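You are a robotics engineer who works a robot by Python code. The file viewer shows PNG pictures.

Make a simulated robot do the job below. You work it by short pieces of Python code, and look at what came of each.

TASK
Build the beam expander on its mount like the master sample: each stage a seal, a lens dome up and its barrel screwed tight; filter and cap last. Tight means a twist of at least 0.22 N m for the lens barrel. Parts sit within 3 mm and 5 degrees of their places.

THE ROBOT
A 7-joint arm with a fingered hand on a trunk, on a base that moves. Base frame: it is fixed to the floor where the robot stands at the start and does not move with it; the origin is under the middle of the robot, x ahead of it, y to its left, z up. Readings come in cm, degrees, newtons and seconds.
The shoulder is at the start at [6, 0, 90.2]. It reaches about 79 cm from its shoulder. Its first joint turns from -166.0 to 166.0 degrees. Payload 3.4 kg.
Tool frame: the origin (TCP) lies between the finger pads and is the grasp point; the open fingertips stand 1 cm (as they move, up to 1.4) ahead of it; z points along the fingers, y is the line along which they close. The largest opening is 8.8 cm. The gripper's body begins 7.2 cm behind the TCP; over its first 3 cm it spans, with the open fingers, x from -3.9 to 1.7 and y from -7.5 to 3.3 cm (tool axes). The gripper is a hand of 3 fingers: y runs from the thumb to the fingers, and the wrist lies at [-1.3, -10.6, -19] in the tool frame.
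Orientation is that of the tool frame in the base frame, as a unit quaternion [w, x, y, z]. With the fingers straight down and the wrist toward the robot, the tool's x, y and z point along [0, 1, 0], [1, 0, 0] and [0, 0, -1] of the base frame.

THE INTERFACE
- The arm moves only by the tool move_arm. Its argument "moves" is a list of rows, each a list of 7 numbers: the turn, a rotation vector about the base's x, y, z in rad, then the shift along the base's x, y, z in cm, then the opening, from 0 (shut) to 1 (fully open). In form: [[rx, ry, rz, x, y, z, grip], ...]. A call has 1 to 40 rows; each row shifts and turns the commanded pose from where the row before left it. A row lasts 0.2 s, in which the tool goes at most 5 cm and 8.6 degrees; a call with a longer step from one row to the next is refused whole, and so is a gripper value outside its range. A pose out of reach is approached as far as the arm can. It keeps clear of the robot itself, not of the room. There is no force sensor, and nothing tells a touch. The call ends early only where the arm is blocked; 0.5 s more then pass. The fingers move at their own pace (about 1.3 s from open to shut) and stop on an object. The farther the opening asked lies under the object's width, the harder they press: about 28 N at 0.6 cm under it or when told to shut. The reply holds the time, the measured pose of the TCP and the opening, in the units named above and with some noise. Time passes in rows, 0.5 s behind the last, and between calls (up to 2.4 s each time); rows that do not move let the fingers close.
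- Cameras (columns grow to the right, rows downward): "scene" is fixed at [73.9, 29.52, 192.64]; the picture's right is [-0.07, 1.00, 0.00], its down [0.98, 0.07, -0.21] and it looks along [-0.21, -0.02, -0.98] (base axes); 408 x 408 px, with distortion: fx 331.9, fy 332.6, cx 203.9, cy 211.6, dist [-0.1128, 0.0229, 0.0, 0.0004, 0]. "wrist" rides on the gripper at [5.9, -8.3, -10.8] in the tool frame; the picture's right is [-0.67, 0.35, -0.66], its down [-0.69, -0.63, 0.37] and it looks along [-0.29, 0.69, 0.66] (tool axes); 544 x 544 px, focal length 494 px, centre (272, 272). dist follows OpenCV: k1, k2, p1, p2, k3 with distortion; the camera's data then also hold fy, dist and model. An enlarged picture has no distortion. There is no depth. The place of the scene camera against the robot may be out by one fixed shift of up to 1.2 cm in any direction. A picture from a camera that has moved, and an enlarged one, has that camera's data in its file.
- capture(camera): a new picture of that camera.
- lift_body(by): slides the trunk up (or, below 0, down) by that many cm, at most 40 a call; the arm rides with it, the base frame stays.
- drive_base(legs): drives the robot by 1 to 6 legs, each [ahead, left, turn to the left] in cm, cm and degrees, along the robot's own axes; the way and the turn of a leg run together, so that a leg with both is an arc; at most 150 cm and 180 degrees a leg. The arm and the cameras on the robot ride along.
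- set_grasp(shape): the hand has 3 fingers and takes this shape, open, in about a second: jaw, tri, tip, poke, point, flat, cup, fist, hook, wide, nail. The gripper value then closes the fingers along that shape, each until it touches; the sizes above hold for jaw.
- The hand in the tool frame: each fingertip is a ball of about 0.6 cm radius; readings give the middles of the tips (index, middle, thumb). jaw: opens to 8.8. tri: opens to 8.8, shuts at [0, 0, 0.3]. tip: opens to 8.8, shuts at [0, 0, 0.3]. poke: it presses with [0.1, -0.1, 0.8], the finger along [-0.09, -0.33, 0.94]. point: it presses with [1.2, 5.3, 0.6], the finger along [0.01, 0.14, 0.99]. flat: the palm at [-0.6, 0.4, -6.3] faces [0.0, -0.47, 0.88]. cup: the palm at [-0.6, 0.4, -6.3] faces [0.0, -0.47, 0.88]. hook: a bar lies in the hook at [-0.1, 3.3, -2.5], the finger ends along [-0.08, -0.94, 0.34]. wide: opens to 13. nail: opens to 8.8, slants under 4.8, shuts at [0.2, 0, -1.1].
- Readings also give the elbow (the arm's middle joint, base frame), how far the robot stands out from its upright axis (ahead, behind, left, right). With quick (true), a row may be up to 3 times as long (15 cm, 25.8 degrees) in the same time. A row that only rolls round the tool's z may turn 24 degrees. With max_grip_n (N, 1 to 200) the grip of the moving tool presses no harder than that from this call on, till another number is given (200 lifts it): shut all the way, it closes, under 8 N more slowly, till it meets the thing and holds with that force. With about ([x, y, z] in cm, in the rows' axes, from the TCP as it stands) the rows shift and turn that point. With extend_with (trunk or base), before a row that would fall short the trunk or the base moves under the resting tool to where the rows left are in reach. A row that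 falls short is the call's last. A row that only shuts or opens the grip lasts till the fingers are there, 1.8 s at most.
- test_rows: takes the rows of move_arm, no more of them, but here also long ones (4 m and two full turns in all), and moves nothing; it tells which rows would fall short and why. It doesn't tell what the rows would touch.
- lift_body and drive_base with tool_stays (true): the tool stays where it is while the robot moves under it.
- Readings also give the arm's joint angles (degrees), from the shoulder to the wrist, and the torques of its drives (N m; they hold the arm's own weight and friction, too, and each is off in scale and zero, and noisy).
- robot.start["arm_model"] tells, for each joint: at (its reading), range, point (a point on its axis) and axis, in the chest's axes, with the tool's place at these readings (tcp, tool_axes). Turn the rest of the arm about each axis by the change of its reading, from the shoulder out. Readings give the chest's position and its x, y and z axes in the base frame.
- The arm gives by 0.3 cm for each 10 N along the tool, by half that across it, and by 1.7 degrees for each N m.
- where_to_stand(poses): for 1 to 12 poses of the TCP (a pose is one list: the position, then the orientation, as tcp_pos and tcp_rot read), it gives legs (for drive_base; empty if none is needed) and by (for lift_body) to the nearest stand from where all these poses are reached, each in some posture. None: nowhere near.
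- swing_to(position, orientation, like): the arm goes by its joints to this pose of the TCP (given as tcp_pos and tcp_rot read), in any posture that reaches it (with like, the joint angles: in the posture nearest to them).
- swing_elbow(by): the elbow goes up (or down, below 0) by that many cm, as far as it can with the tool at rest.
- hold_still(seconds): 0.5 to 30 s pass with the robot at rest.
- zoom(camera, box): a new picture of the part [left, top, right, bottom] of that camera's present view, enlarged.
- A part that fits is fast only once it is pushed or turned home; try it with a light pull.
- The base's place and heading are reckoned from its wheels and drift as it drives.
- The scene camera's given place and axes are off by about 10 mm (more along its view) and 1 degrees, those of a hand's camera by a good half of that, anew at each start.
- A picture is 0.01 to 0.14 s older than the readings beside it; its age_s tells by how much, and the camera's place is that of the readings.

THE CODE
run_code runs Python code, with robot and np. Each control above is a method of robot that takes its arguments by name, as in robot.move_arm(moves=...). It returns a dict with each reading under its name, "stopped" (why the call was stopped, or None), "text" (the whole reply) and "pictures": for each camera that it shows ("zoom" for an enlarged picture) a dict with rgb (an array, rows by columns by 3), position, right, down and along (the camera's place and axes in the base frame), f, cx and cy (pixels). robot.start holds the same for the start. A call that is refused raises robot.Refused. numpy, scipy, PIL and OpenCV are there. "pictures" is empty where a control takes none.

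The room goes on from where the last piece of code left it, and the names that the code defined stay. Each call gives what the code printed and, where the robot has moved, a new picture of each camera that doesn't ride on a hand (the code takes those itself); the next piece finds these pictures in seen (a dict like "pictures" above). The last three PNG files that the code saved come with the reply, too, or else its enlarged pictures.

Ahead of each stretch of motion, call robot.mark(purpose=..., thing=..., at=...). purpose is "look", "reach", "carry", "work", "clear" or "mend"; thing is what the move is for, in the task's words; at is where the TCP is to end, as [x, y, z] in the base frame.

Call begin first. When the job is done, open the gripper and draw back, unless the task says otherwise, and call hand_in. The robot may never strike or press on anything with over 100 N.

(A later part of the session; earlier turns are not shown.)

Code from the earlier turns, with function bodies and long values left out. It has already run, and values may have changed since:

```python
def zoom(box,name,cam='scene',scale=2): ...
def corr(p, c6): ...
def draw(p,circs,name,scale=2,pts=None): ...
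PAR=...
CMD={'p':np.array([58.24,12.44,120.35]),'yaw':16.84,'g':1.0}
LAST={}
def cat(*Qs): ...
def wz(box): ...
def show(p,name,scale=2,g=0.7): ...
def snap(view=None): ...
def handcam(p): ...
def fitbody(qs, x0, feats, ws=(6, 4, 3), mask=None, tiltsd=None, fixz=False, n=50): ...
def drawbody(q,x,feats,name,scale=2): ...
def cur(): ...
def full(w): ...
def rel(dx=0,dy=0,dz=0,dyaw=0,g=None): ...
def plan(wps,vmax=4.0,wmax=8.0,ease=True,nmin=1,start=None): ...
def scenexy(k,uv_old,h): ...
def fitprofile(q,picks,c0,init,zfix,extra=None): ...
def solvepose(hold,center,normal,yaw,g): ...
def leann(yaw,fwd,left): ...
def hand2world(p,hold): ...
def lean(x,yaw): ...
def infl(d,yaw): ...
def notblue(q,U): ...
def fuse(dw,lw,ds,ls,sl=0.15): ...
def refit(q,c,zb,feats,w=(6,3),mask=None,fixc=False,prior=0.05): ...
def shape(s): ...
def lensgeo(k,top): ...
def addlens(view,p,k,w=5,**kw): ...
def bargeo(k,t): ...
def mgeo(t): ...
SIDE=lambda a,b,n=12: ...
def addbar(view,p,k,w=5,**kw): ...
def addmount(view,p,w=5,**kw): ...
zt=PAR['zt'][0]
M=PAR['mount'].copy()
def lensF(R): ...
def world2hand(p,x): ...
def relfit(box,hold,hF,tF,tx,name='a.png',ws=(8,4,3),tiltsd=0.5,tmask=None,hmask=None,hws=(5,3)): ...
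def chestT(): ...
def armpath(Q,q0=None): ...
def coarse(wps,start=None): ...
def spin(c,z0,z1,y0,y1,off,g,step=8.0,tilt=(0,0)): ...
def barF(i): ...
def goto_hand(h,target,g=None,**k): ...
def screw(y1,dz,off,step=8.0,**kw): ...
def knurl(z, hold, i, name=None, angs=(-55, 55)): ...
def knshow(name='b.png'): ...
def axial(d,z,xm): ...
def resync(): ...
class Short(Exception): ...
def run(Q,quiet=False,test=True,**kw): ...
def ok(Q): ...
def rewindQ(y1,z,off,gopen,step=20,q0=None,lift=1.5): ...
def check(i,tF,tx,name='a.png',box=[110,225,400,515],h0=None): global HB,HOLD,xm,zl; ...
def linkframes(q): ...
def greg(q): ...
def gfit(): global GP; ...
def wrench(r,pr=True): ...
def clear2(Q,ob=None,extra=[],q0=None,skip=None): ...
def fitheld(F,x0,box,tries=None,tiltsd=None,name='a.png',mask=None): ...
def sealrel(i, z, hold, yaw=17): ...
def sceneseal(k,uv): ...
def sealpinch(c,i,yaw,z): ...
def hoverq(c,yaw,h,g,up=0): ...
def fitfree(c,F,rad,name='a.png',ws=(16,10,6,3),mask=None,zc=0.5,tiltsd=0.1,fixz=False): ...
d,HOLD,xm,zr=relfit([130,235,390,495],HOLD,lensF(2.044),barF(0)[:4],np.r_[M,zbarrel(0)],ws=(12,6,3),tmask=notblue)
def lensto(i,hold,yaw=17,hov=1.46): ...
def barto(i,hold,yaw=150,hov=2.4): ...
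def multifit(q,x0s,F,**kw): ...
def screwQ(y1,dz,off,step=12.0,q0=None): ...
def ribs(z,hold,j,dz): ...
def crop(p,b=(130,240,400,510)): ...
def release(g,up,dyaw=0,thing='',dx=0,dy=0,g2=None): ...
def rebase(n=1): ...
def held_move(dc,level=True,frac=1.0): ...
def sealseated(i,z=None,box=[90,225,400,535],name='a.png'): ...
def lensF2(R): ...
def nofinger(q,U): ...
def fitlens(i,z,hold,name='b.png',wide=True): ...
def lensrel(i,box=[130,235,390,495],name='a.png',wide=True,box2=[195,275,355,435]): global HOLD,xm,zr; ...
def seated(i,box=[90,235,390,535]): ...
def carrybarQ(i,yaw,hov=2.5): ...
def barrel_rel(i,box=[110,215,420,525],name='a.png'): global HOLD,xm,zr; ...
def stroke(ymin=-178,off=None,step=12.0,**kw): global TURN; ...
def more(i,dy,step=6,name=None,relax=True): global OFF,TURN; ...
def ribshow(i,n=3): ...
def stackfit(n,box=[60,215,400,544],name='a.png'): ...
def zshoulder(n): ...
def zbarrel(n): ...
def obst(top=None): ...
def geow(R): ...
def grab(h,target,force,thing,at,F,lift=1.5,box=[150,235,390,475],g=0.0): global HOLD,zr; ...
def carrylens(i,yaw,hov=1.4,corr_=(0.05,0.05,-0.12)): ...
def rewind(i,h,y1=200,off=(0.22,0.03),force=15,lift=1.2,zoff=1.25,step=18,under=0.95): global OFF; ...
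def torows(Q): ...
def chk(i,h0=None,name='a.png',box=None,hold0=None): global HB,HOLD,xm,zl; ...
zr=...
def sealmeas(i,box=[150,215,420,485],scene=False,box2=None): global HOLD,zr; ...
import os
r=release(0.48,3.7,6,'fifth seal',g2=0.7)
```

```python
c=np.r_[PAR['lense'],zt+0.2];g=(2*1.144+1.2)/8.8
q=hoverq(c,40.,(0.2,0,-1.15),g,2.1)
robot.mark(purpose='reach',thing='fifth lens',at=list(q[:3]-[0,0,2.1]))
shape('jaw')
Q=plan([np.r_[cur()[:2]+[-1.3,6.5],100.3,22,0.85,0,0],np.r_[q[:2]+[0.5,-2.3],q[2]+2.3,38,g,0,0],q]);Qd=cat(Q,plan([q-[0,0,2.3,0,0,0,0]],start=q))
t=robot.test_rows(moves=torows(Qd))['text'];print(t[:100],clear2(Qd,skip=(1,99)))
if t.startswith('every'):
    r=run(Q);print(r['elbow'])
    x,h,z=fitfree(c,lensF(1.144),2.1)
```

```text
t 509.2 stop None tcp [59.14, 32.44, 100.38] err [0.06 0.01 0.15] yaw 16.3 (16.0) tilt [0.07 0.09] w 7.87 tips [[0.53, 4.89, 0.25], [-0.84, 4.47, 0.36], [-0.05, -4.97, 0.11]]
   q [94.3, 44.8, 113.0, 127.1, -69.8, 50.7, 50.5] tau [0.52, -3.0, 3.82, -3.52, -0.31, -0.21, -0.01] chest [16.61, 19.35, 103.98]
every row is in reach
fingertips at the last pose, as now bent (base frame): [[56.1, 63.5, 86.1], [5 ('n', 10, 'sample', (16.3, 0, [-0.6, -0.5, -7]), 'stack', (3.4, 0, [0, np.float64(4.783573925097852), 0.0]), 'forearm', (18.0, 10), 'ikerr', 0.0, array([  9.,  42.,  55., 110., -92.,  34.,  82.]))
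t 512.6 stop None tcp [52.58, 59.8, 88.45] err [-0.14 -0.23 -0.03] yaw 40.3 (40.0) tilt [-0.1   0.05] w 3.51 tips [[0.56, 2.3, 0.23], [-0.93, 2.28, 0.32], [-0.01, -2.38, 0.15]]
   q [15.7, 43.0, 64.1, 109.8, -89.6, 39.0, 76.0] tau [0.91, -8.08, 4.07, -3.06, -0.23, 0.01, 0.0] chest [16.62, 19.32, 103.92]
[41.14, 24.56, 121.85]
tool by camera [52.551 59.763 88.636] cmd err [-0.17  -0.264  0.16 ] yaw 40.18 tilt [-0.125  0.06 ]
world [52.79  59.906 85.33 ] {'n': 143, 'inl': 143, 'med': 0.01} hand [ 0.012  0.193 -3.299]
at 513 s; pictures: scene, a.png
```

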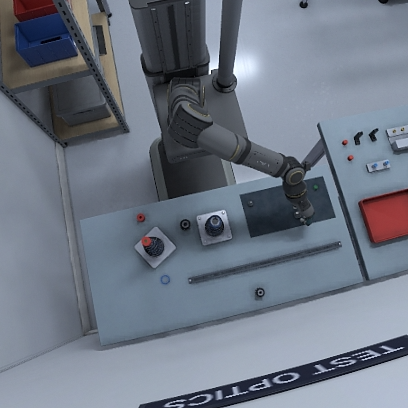

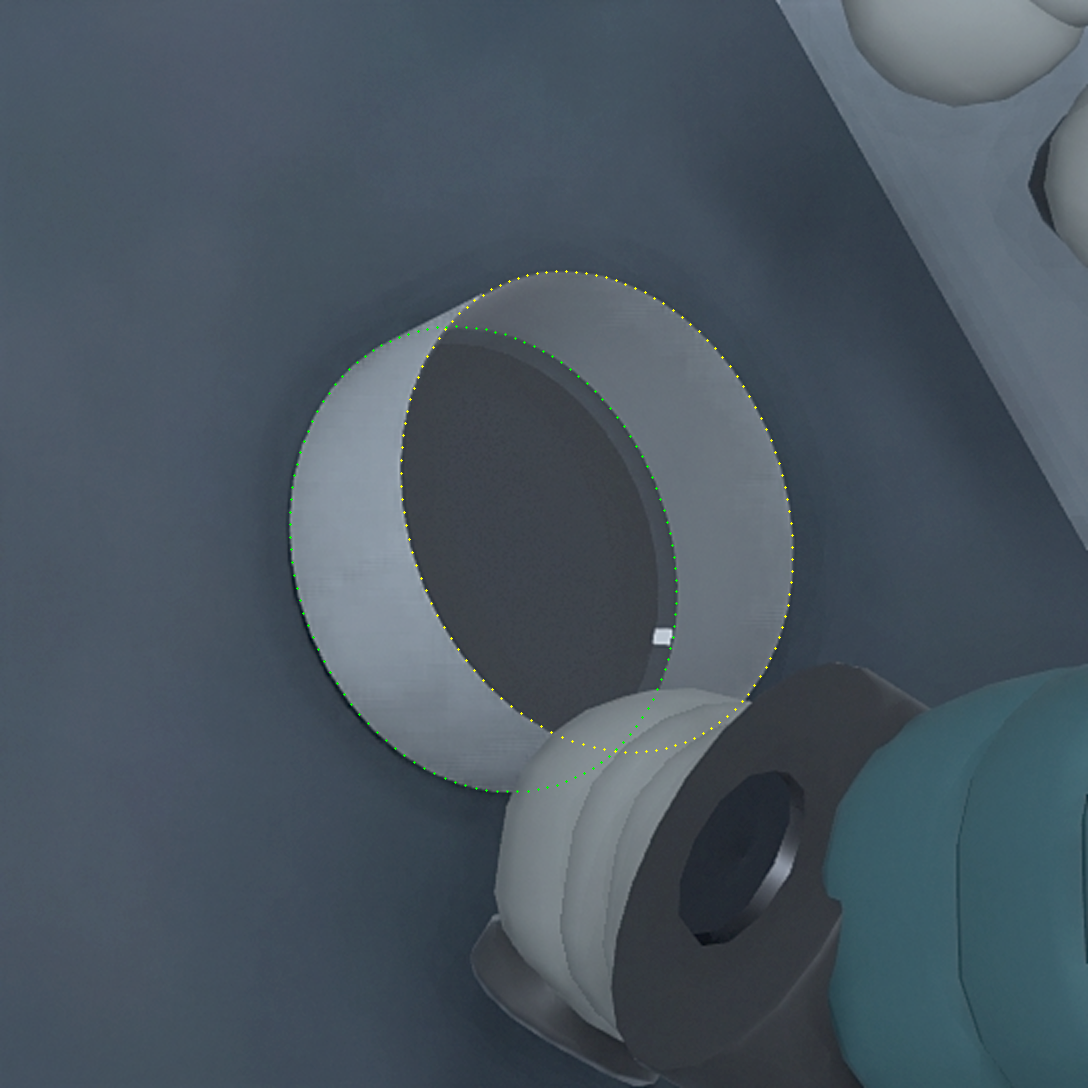

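```python
grab(h,(0.17,0,-1.2),6,'fifth lens',[M[0],M[1],zshoulder(4)+1.8],lensF2(1.144),box=[200,280,350,430],g=(geow(1.144)-0.6)/8.8)
```

```text
[52.767 60.273 86.376 40.     0.396  0.     0.   ]
t 515.1 stop None tcp [52.68, 60.17, 86.5] err [-0.09 -0.1   0.12] yaw 40.3 (40.0) tilt [-0.26 -0.01] w 1.85 tips [[0.54, 1.22, 0.37], [-1.01, 1.39, 0.33], [0.01, -1.57, 0.16]]
   q [13.3, 46.2, 61.5, 109.2, -94.8, 39.0, 79.9] tau [0.51, -8.17, 3.89, -2.97, -0.33, 0.02, -0.01] chest [16.73, 19.34, 103.93]
t 515.9 stop None tcp [52.73, 60.05, 87.96] err [-0.04 -0.22  0.08] yaw 40.3 (40.0) tilt [-0.1   0.05] w 1.76 tips [[0.54, 1.22, 0.37], [-1.01, 1.39, 0.33], [0.01, -1.57, 0.16]]
   q [14.6, 44.5, 63.3, 109.1, -91.3, 39.4, 77.0] tau [0.73, -8.28, 4.13, -3.31, -0.26, 0.05, -0.03] chest [16.72, 19.34, 103.93]
tool by camera [52.645 60.106 87.87 ] cmd err [-0.122 -0.166 -0.006] yaw 40.24 tilt [-0.098  0.023]
held [ 0.283 -0.001 -1.225] [0.354 1.337] {'n': 105, 'inl': 96, 'med': 0.19}
at 516 s; pictures: scene, a.png
```

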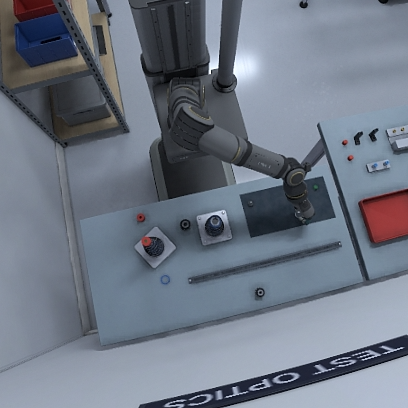

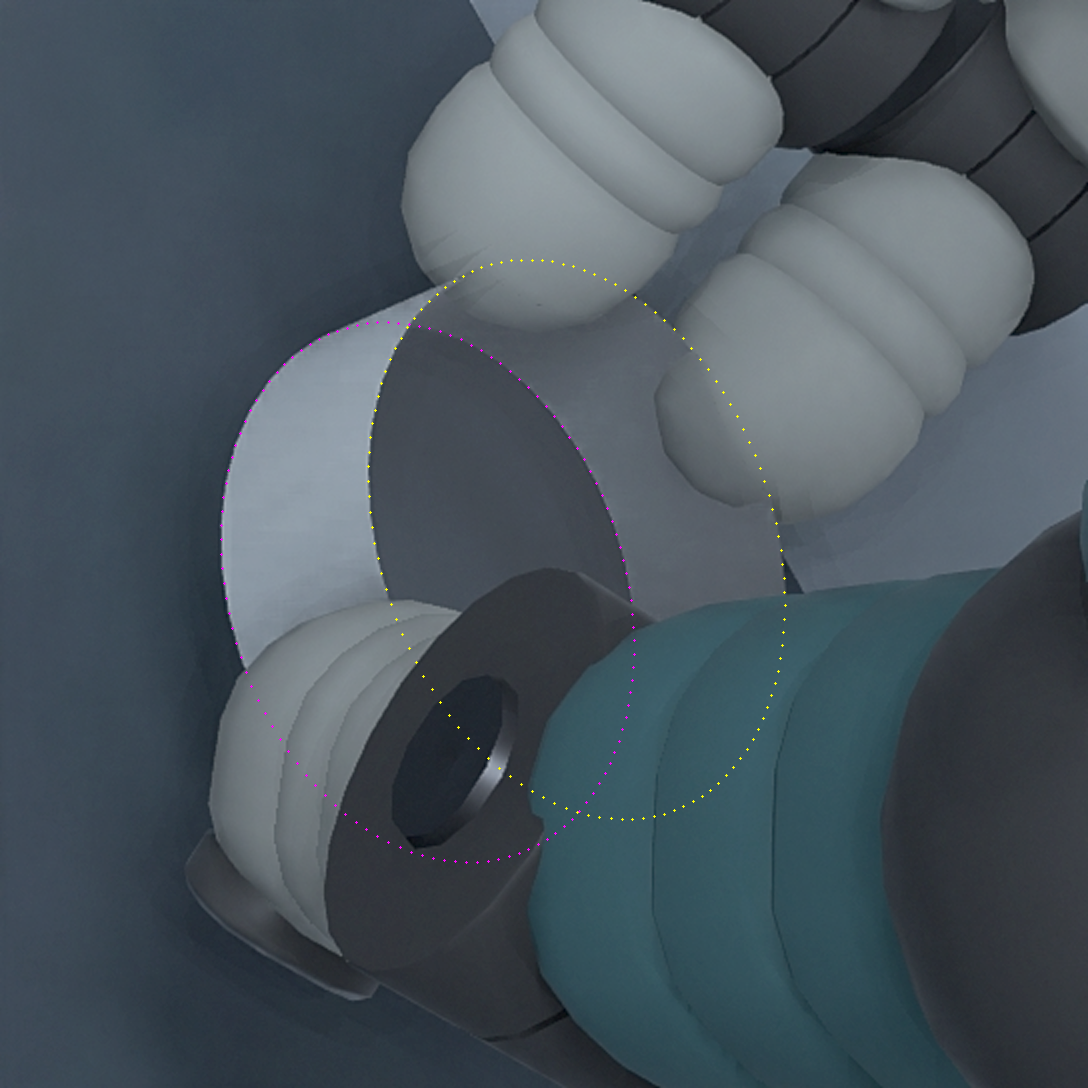

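```python
r=carrylens(4,25.,corr_=(0.05,0.08,-0.1))
d=lensrel(4,box=[150,250,380,480],box2=[200,280,350,430])
```

```text
[58.991 32.624 99.198 25.     0.174  0.     0.   ] ('n', 12, 'sample', (16.2, 12, [-0.6, -0.5, -7]), 'stack', (5.5, 9, [0, np.float64(-1.3662191133434143), 0.0]), 'forearm', (18.2, 0), 'ikerr', 0.0, array([ 96.,  44., 111., 128., -65.,  44.,  38.]))
t 518.9 stop None tcp [58.83, 32.7, 99.37] err [-0.16  0.08  0.17] yaw 25.0 (25.0) tilt [-0.22 -0.13] w 1.77 tips [[0.61, 1.17, 0.32], [-0.88, 1.39, 0.28], [0.16, -1.53, 0.17]]
   q [93.8, 48.9, 110.9, 127.6, -68.6, 48.4, 39.7] tau [0.0, -3.85, 3.68, -3.67, -0.16, -0.19, 0.03] chest [16.69, 19.26, 103.87]
tool by camera [58.801 32.743 99.403] cmd err [-0.191  0.119  0.206] yaw 25.06 tilt [-0.275 -0.136]
held [ 0.26   0.031 -1.232] [-0.731  2.402] {'n': 98, 'inl': 92, 'med': 0.02}
target [59.087 32.396 94.836] {'n': 129, 'inl': 128, 'med': 0.24} rel to shoulder [-0.059  0.122  1.555] lean [ 1.074 -2.382]
at 519 s; pictures: scene, a.png
```

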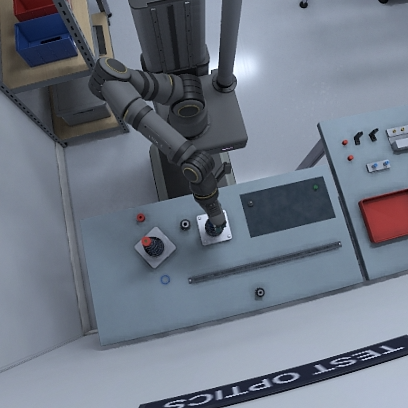

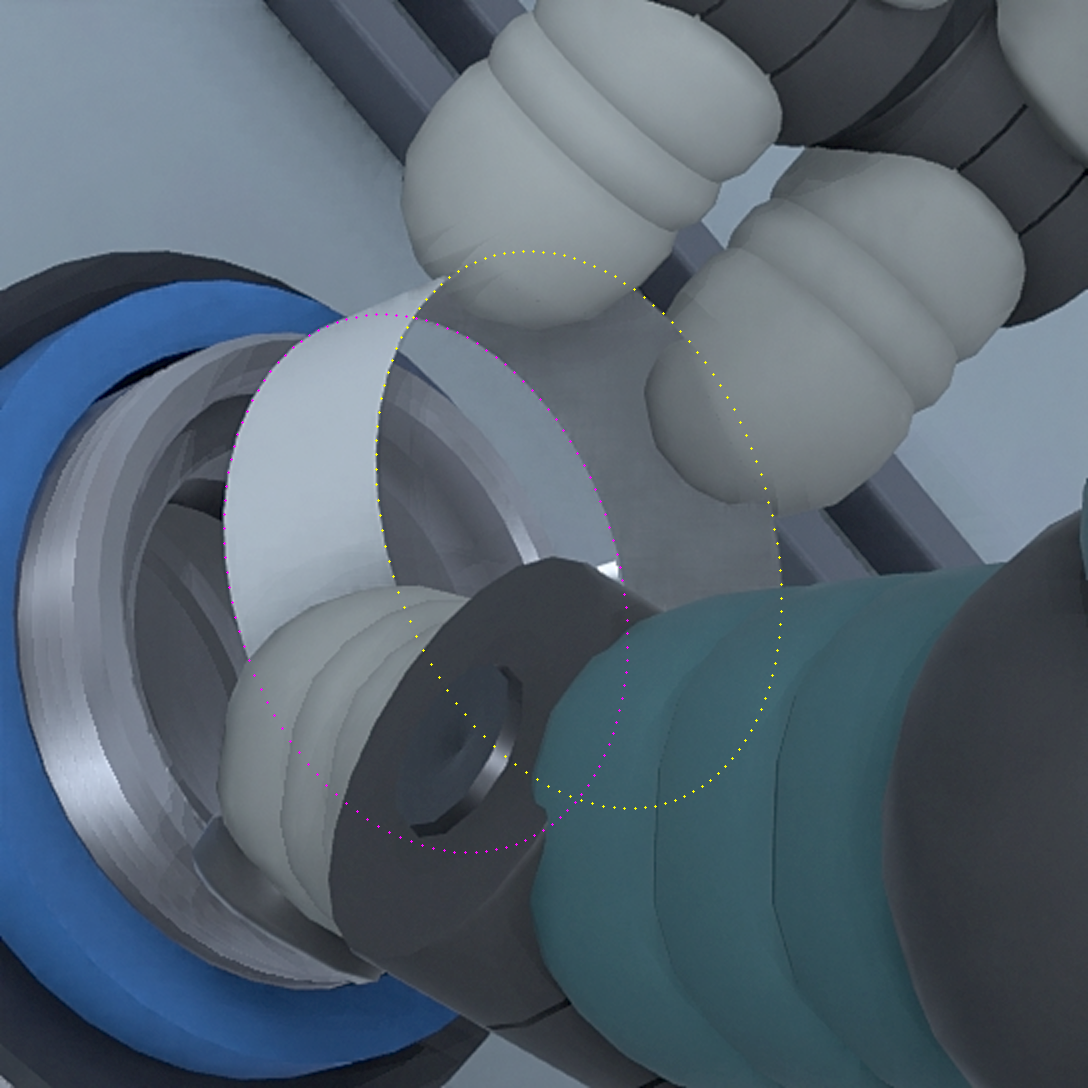

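```python
q=held_move(np.array([0.05,-0.11,-0.6]),frac=0.9)
r=run(plan([q],vmax=0.3,ease=False));d=lensrel(4,box=[150,250,380,480],box2=[200,280,350,430],wide=False)
```

```text
t 520.1 stop None tcp [58.79, 32.52, 98.74] err [-0.22 -0.03  0.15] yaw 24.9 (25.0) tilt [ 1.49 -1.5 ] w 1.77 tips [[0.61, 1.17, 0.32], [-0.88, 1.39, 0.28], [0.16, -1.53, 0.17]]
   q [94.3, 47.2, 110.5, 129.1, -71.2, 46.6, 41.7] tau [0.65, -3.48, 4.04, -3.34, -0.31, -0.26, 0.02] chest [16.69, 19.25, 103.87]
tool by camera [58.943 32.56  98.664] cmd err [-0.066  0.01   0.077] yaw 24.99 tilt [ 1.409 -1.622]
held [ 0.331  0.162 -1.416] [-1.008  3.062] {'n': 91, 'inl': 73, 'med': 0.2}
target [59.095 32.322 94.68 ] {'n': 127, 'inl': 125, 'med': 0.24} rel to shoulder [ 0.265 -0.033  0.805] lean [ 0.451 -0.983]
at 520 s; pictures: scene, a.png
```

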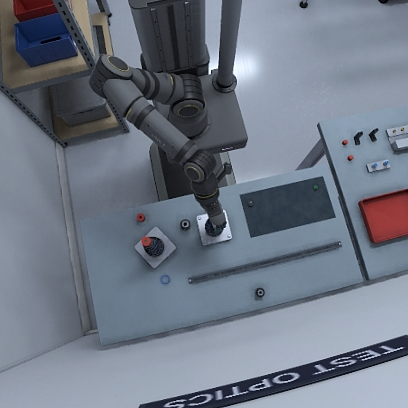

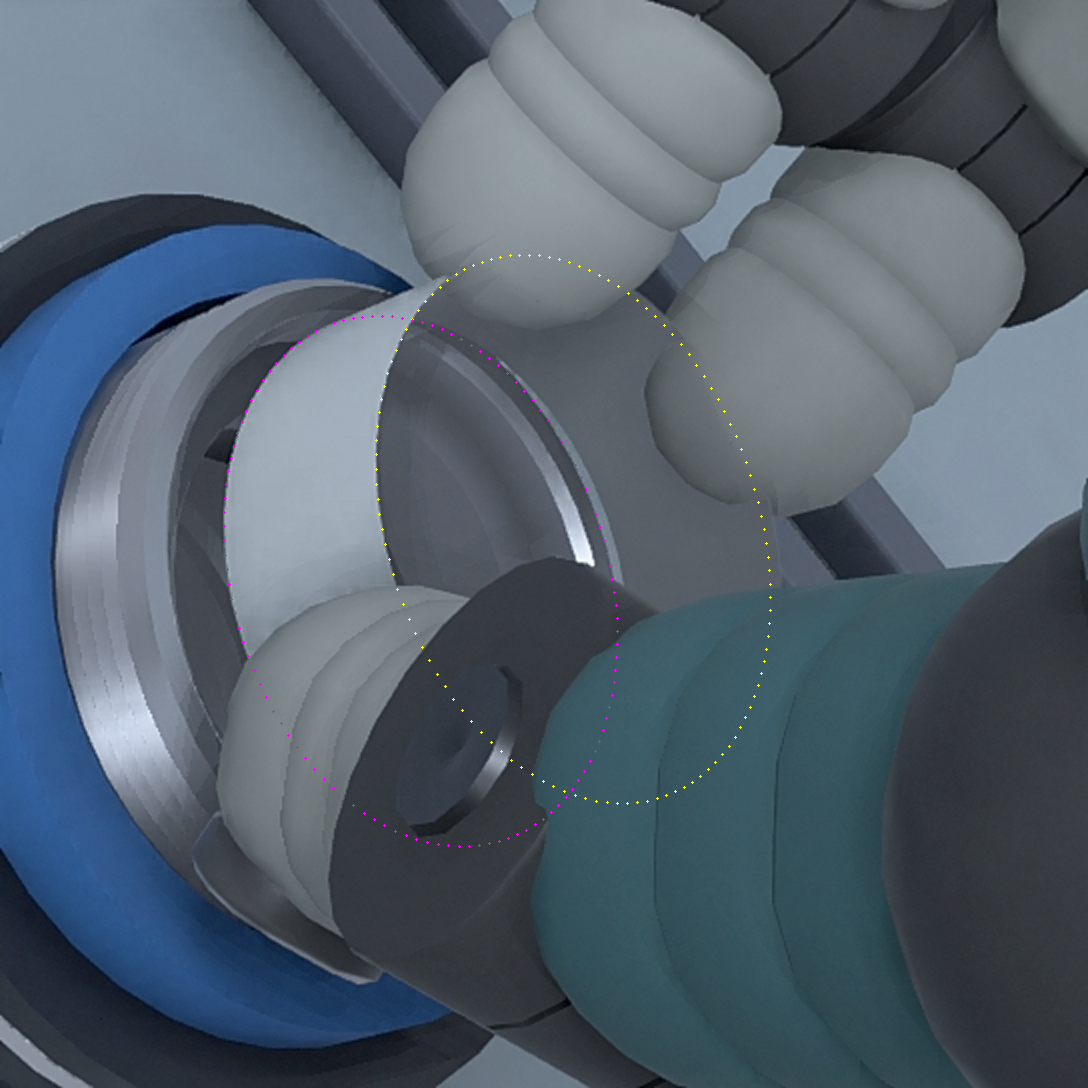

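```python
HOLD=np.r_[0.26,0.031,-1.232,np.radians([-0.73,2.4])]
def relkeep(i,F,box=[150,250,380,480],box2=[200,280,350,430]):
    global zr,xm
    snap();zr=wz(box);qw=corr(zr,PAR['cw']);tF=barF(i-1)[:4]
    xm,i1=multifit(qw,[np.r_[M+[dx,0],zbarrel(i-1)+dz,0,0] for dz in(0,-0.12,0.12) for dx in (0,0.12)],tF,ws=(12,6,3),tiltsd=0.1,mask=notblue)
    drawbody(handcam(wz(box2)),HOLD,F,'a.png');xr=hand2world(zr,HOLD);d=xr[:3]-xm[:3]-[0,0,1.773]
    print('target',xm[:3],i1,'rel to shoulder',d,'lean',lean(xr,CMD['yaw']));return d
r=run(plan([rel(-0.09,0.02,-0.12)],vmax=0.2,ease=False));d=relkeep(4,lensF2(1.144))
```

```text
t 521.7 stop None tcp [58.94, 32.64, 98.61] err [0.02 0.07 0.14] yaw 24.9 (25.0) tilt [ 1.33 -1.53] w 1.55 tips [[0.46, 1.14, 0.34], [-0.85, 1.13, 0.21], [0.06, -1.42, 0.16]]
   q [94.3, 47.0, 110.3, 129.5, -71.5, 46.2, 42.0] tau [0.63, -3.18, 3.7, -3.32, -0.28, -0.15, -0.04] chest [16.69, 19.26, 103.87]
tool by camera [58.864 32.542 98.484] cmd err [-0.055 -0.028  0.018] yaw 24.98 tilt [ 1.409 -1.611]
target [59.07  32.259 94.724] {'n': 128, 'inl': 127, 'med': 0.24} rel to shoulder [0.057 0.026 0.761] lean [ 0.167 -0.332]
at 522 s; pictures: scene, a.png
```

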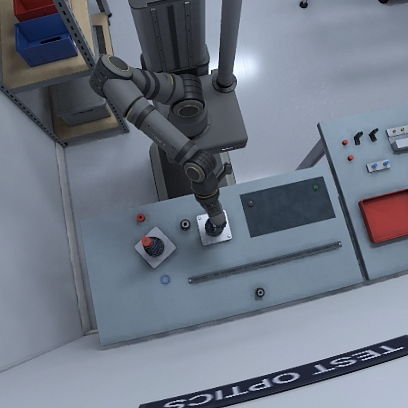

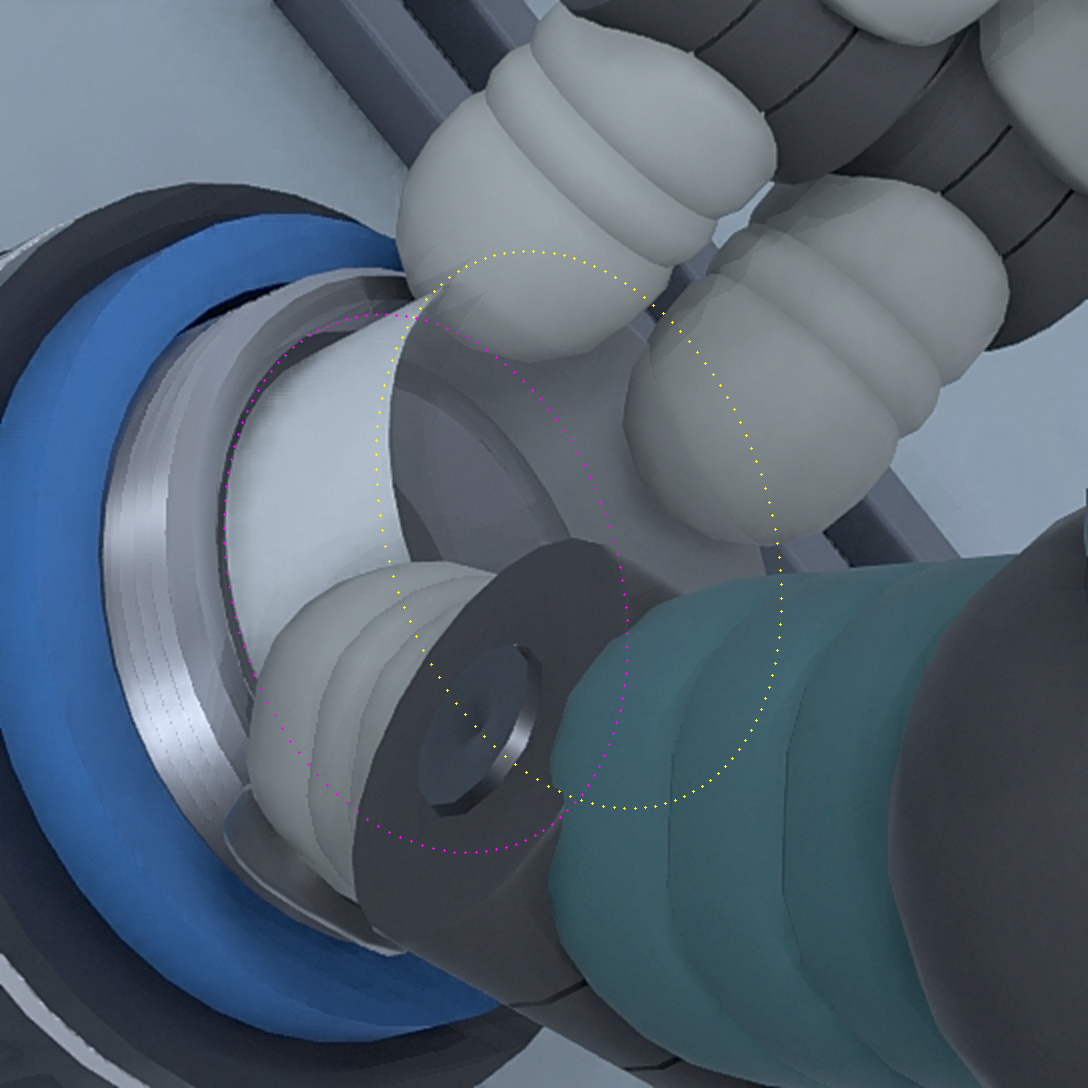

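```python
z2=wz([200,280,350,430]);show(z2,'b.png');hq=handcam(z2);F=lensF2(1.144)
starts=[np.r_[0.26+a,0.03+b,-1.232+c_,np.radians([ax,ay])] for a in (0,0.12) for b in (0,-0.15) for c_ in (0,-0.15,-0.3) for ax in (0,-6,-12) for ay in (2,8)]
res=[]
for s in starts:
    try: x,info=fitbody(hq,s,F,ws=(10,6,3),tiltsd=10);res.append((info['inl'],x,info))
    except Exception as e: pass
res.sort(key=lambda a:-a[0])
for n,x,info in res[:5]:
    xr=hand2world(zr,x);print(x[:3],np.degrees(x[3:]),info,xr[:3]-xm[:3]-[0,0,1.773],lean(xr,25))
drawbody(hq,res[0][1],F,'a.png');wrench(LAST);zoom([190,200,240,250],'c.png')
```

```text
[ 0.265 -0.144 -1.205] [-8.352  2.719] {'n': 75, 'inl': 71, 'med': 0.14} [-0.1   -0.052  0.786] [ 7.762 -0.661]
[ 0.267 -0.142 -1.207] [-8.347  2.695] {'n': 74, 'inl': 71, 'med': 0.21} [-0.098 -0.053  0.785] [ 7.756 -0.637]
[ 0.266 -0.143 -1.206] [-8.342  2.708] {'n': 74, 'inl': 71, 'med': 0.22} [-0.098 -0.053  0.785] [ 7.752 -0.65 ]
[ 0.268 -0.14  -1.21 ] [-8.333  2.711] {'n': 74, 'inl': 71, 'med': 0.21} [-0.095 -0.053  0.782] [ 7.743 -0.653]
[ 0.266 -0.143 -1.206] [-8.339  2.698] {'n': 74, 'inl': 71, 'med': 0.18} [-0.098 -0.053  0.786] [ 7.749 -0.64 ]
t 521.7 hand pushes (tool x,y,z) N [-0.2 -1.4 -0.7] clockwise twist -0.03 +- 0.09
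at 522 s; pictures: b.png, a.png, c.png
```

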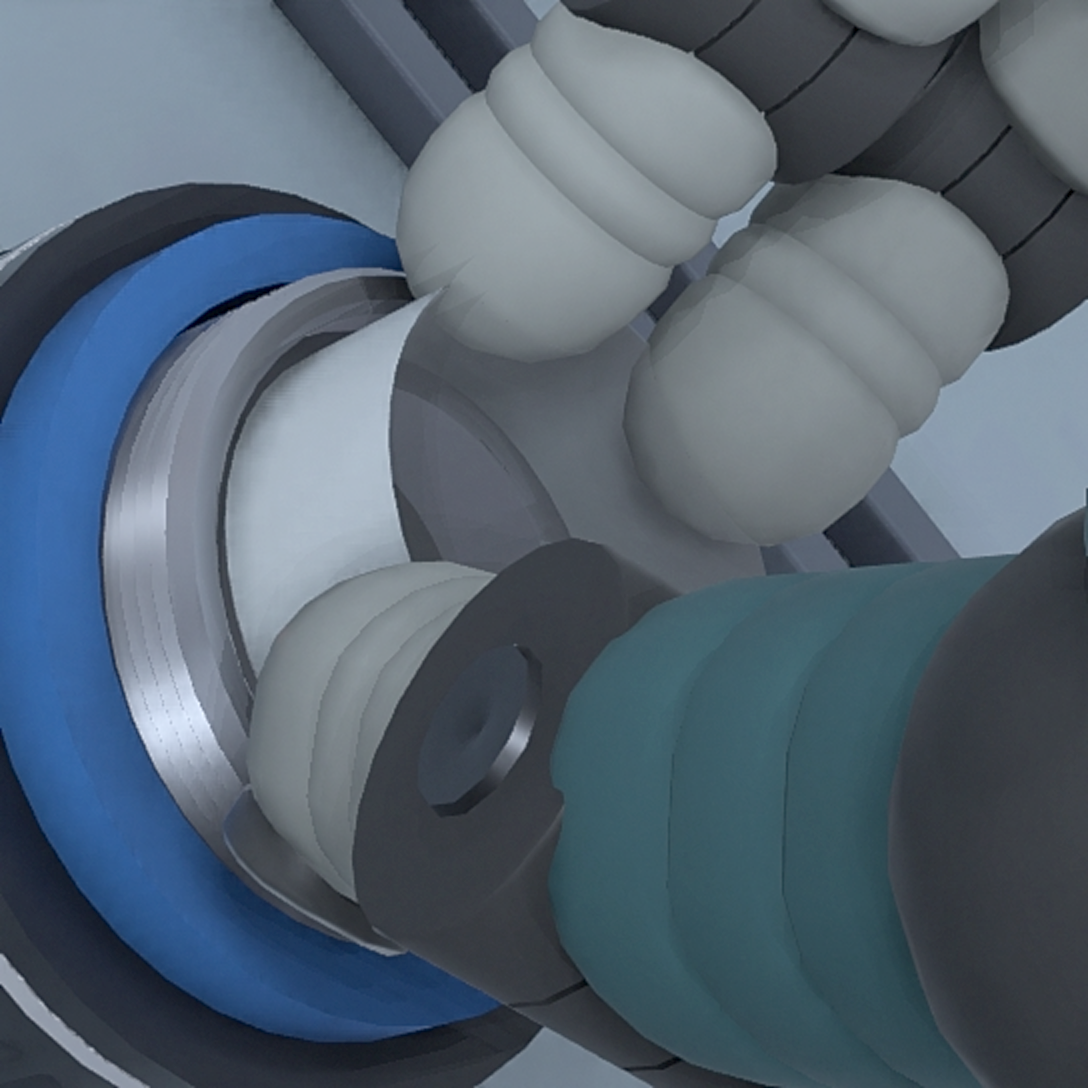

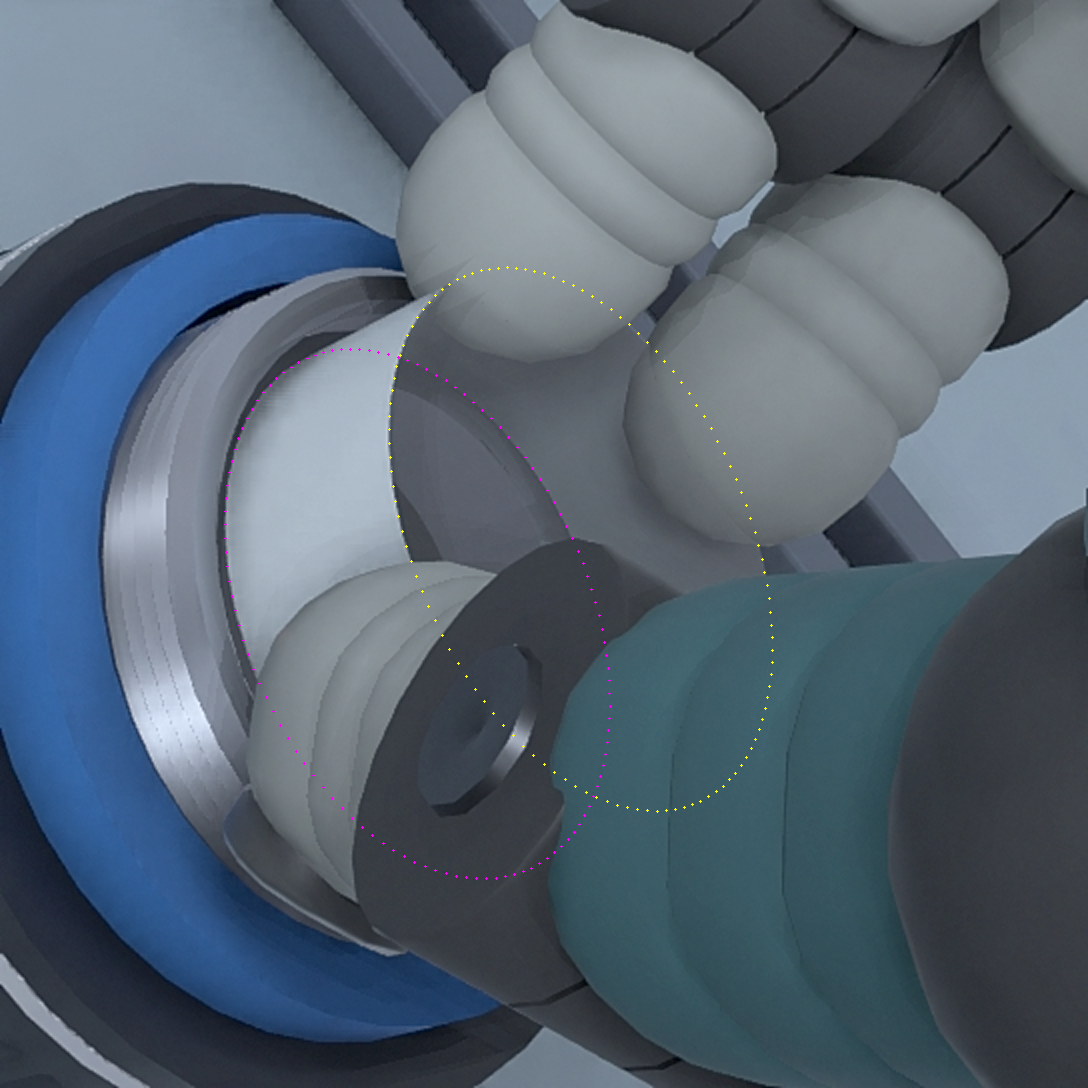

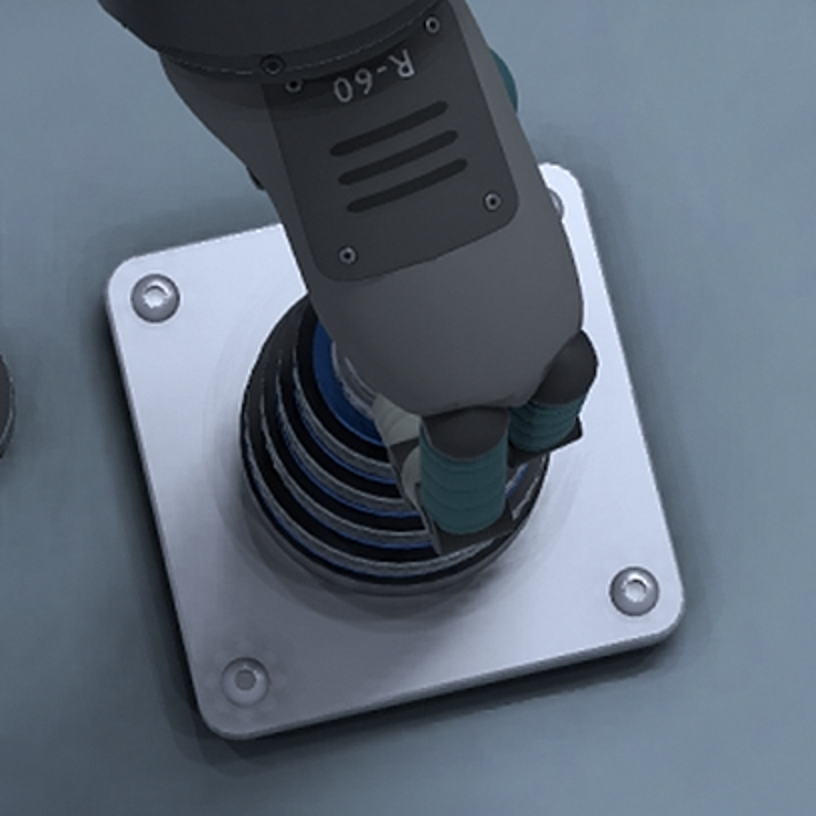

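```python
HOLD=res[0][1]
robot.mark(purpose='mend',thing='fifth lens',at=list(cur()[:3]+[0.1,0.05,-0.13]))
r=run(np.array([cur(),rel(0.06,0.03,0),rel(0.11,0.055,-0.03),rel(0.11,0.055,-0.13)]));wrench(r)
def lensfit_wide(i,hold,z2):
    hq=handcam(z2);F=lensF2(2.344-0.3*i);res=[]
    for s in [hold+np.r_[a,b,c_,np.radians([ax,0])] for a in (0,0.1) for b in (0,0.1,-0.1) for c_ in (0,0.12,-0.12) for ax in (0,4,8,-4)]:
        try: x,info=fitbody(hq,s,F,ws=(10,6,3),tiltsd=10);res.append((info['inl'],x,info))
        except Exception as e: pass
    res.sort(key=lambda a:-a[0]);print(res[0][1][:3],np.degrees(res[0][1][3:]),res[0][2]);return res[0][1]
snap();z2=wz([200,280,350,430]);HOLD=lensfit_wide(4,HOLD,z2);d=relkeep(4,lensF2(1.144))
```

```text
t 522.8 stop None tcp [58.99, 32.68, 98.55] err [-0.04  0.05  0.21] yaw 24.9 (25.0) tilt [ 1.33 -1.53] w 1.26 tips [[0.45, 1.06, 0.29], [-0.85, 1.13, 0.21], [-0.02, -1.44, 0.32]]
   q [94.0, 46.9, 109.9, 129.4, -71.7, 46.0, 42.2] tau [0.31, -3.44, 3.64, -3.2, -0.3, -0.27, 0.0] chest [16.69, 19.25, 103.87]
t 522.8 hand pushes (tool x,y,z) N [ 0.5 -0.1  0.4] clockwise twist 0.02 +- 0.09
tool by camera [58.899 32.749 98.475] cmd err [-0.13   0.124  0.139] yaw 24.99 tilt [ 1.432 -1.524]
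[ 0.652  0.483 -1.944] [-2.395  1.181] {'n': 73, 'inl': 61, 'med': 0.36}
tool by camera [58.899 32.749 98.475] cmd err [-0.13   0.124  0.139] yaw 24.99 tilt [ 1.432 -1.524]
target [59.015 32.448 94.826] {'n': 126, 'inl': 125, 'med': 0.24} rel to shoulder [ 0.739 -0.138 -0.045] lean [1.774 0.818]
at 523 s; pictures: scene, a.png
```

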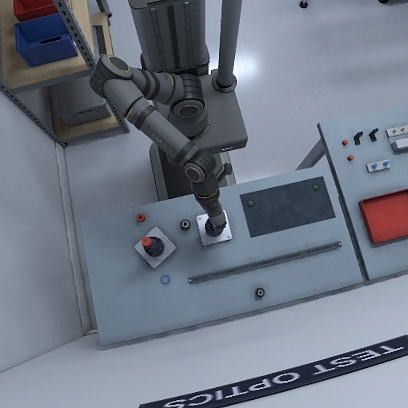

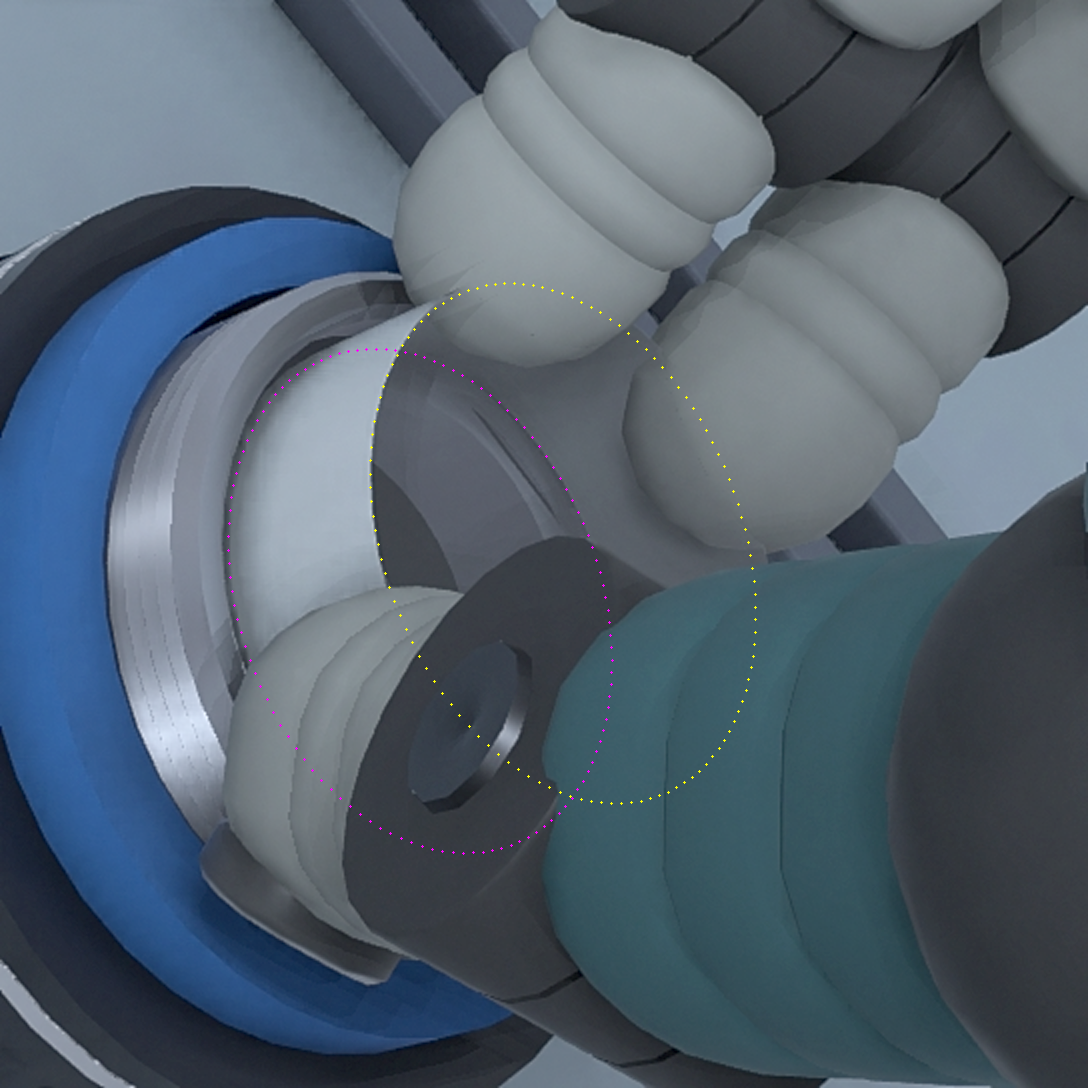

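```python
z2=wz([200,280,350,430]);qw=corr(z2,PAR['cw'])
L=[lensF2(1.144)[0],lensF2(1.144)[2]]
xl,i2=multifit(qw,[np.r_[xm[:3]+[0,0,1.773+0.6+dz],0,0] for dz in (0,0.06,0.12)],L,ws=(8,5,3),tiltsd=5,fixz=True)
print(xl[:3]-xm[:3]-[0,0,1.773],lean(xl,25),i2)
draw(qw,[(xm[:2],1.144,xm[2]+1.773+0.6+0.98),(xm[:2],1.194,xm[2]+1.773+0.86)],'a.png')
```

```text
[ 0.081 -0.073  0.72 ] [0.384 3.335] {'n': 33, 'inl': 29, 'med': 0.21}
at 523 s; pictures: a.png
```

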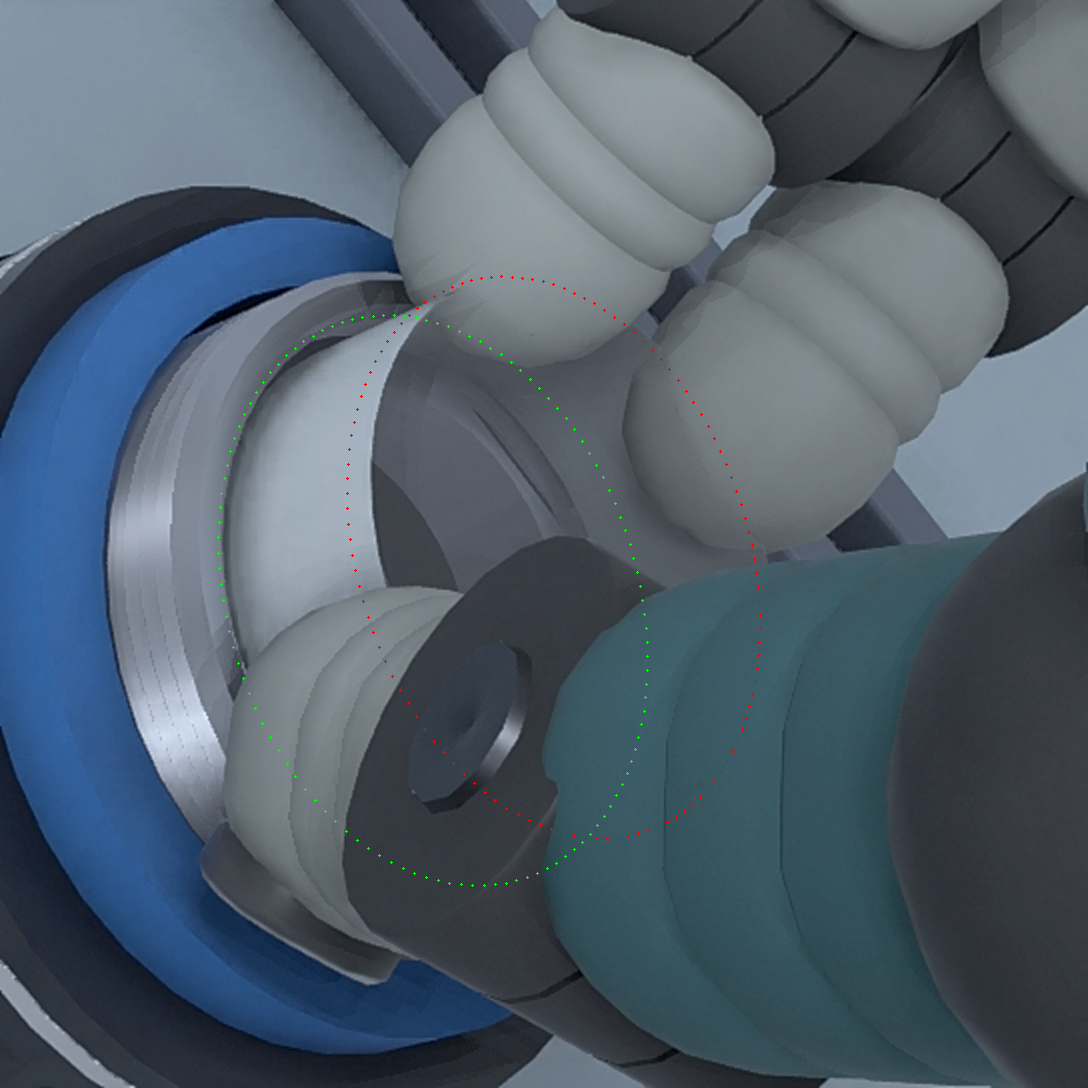

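```python
import inspect
snap();z=wz([170,260,370,460]);show(z,'a.png') if False else None
from PIL import Image
Image.fromarray(z['rgb']).save('a.png')
```

```text
tool by camera [58.899 32.749 98.475] cmd err [-0.13   0.124  0.139] yaw 24.99 tilt [ 1.432 -1.524]
at 523 s; pictures: a.png
```

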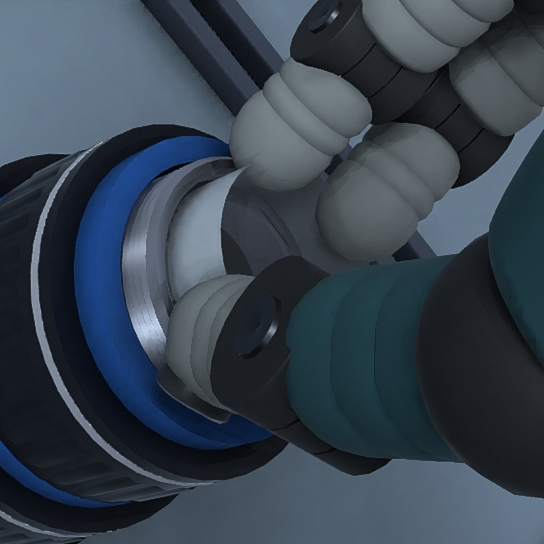

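```python
r=release(0.38,2.4,0,'fifth lens',g2=0.5)
z=seated(4)
Image.fromarray(z['rgb']).save('b.png')
```

```text
t 524.7 stop None tcp [59.01, 32.57, 100.74] err [-0.02 -0.06  0.  ] yaw 25.0 (25.0) tilt [-0.12 -0.19] w 4.28 tips [[0.55, 2.72, 0.32], [-0.86, 2.78, 0.27], [0.0, -2.74, 0.16]]
   q [93.9, 49.0, 112.6, 125.6, -66.7, 50.5, 37.9] tau [0.17, -3.06, 4.15, -3.52, -0.17, -0.2, -0.03] chest [16.69, 19.25, 103.87]
tool by camera [ 59.075  32.595 100.807] cmd err [ 0.046 -0.03   0.071] yaw 24.99 tilt [-0.085 -0.116]
lens [ 0.063 -0.019  0.589] [-0.005 -0.321] {'n': 93, 'inl': 85, 'med': 0.05}
on axis: height 0.674, side 0.008
at 525 s; pictures: scene, a.png, b.png
```

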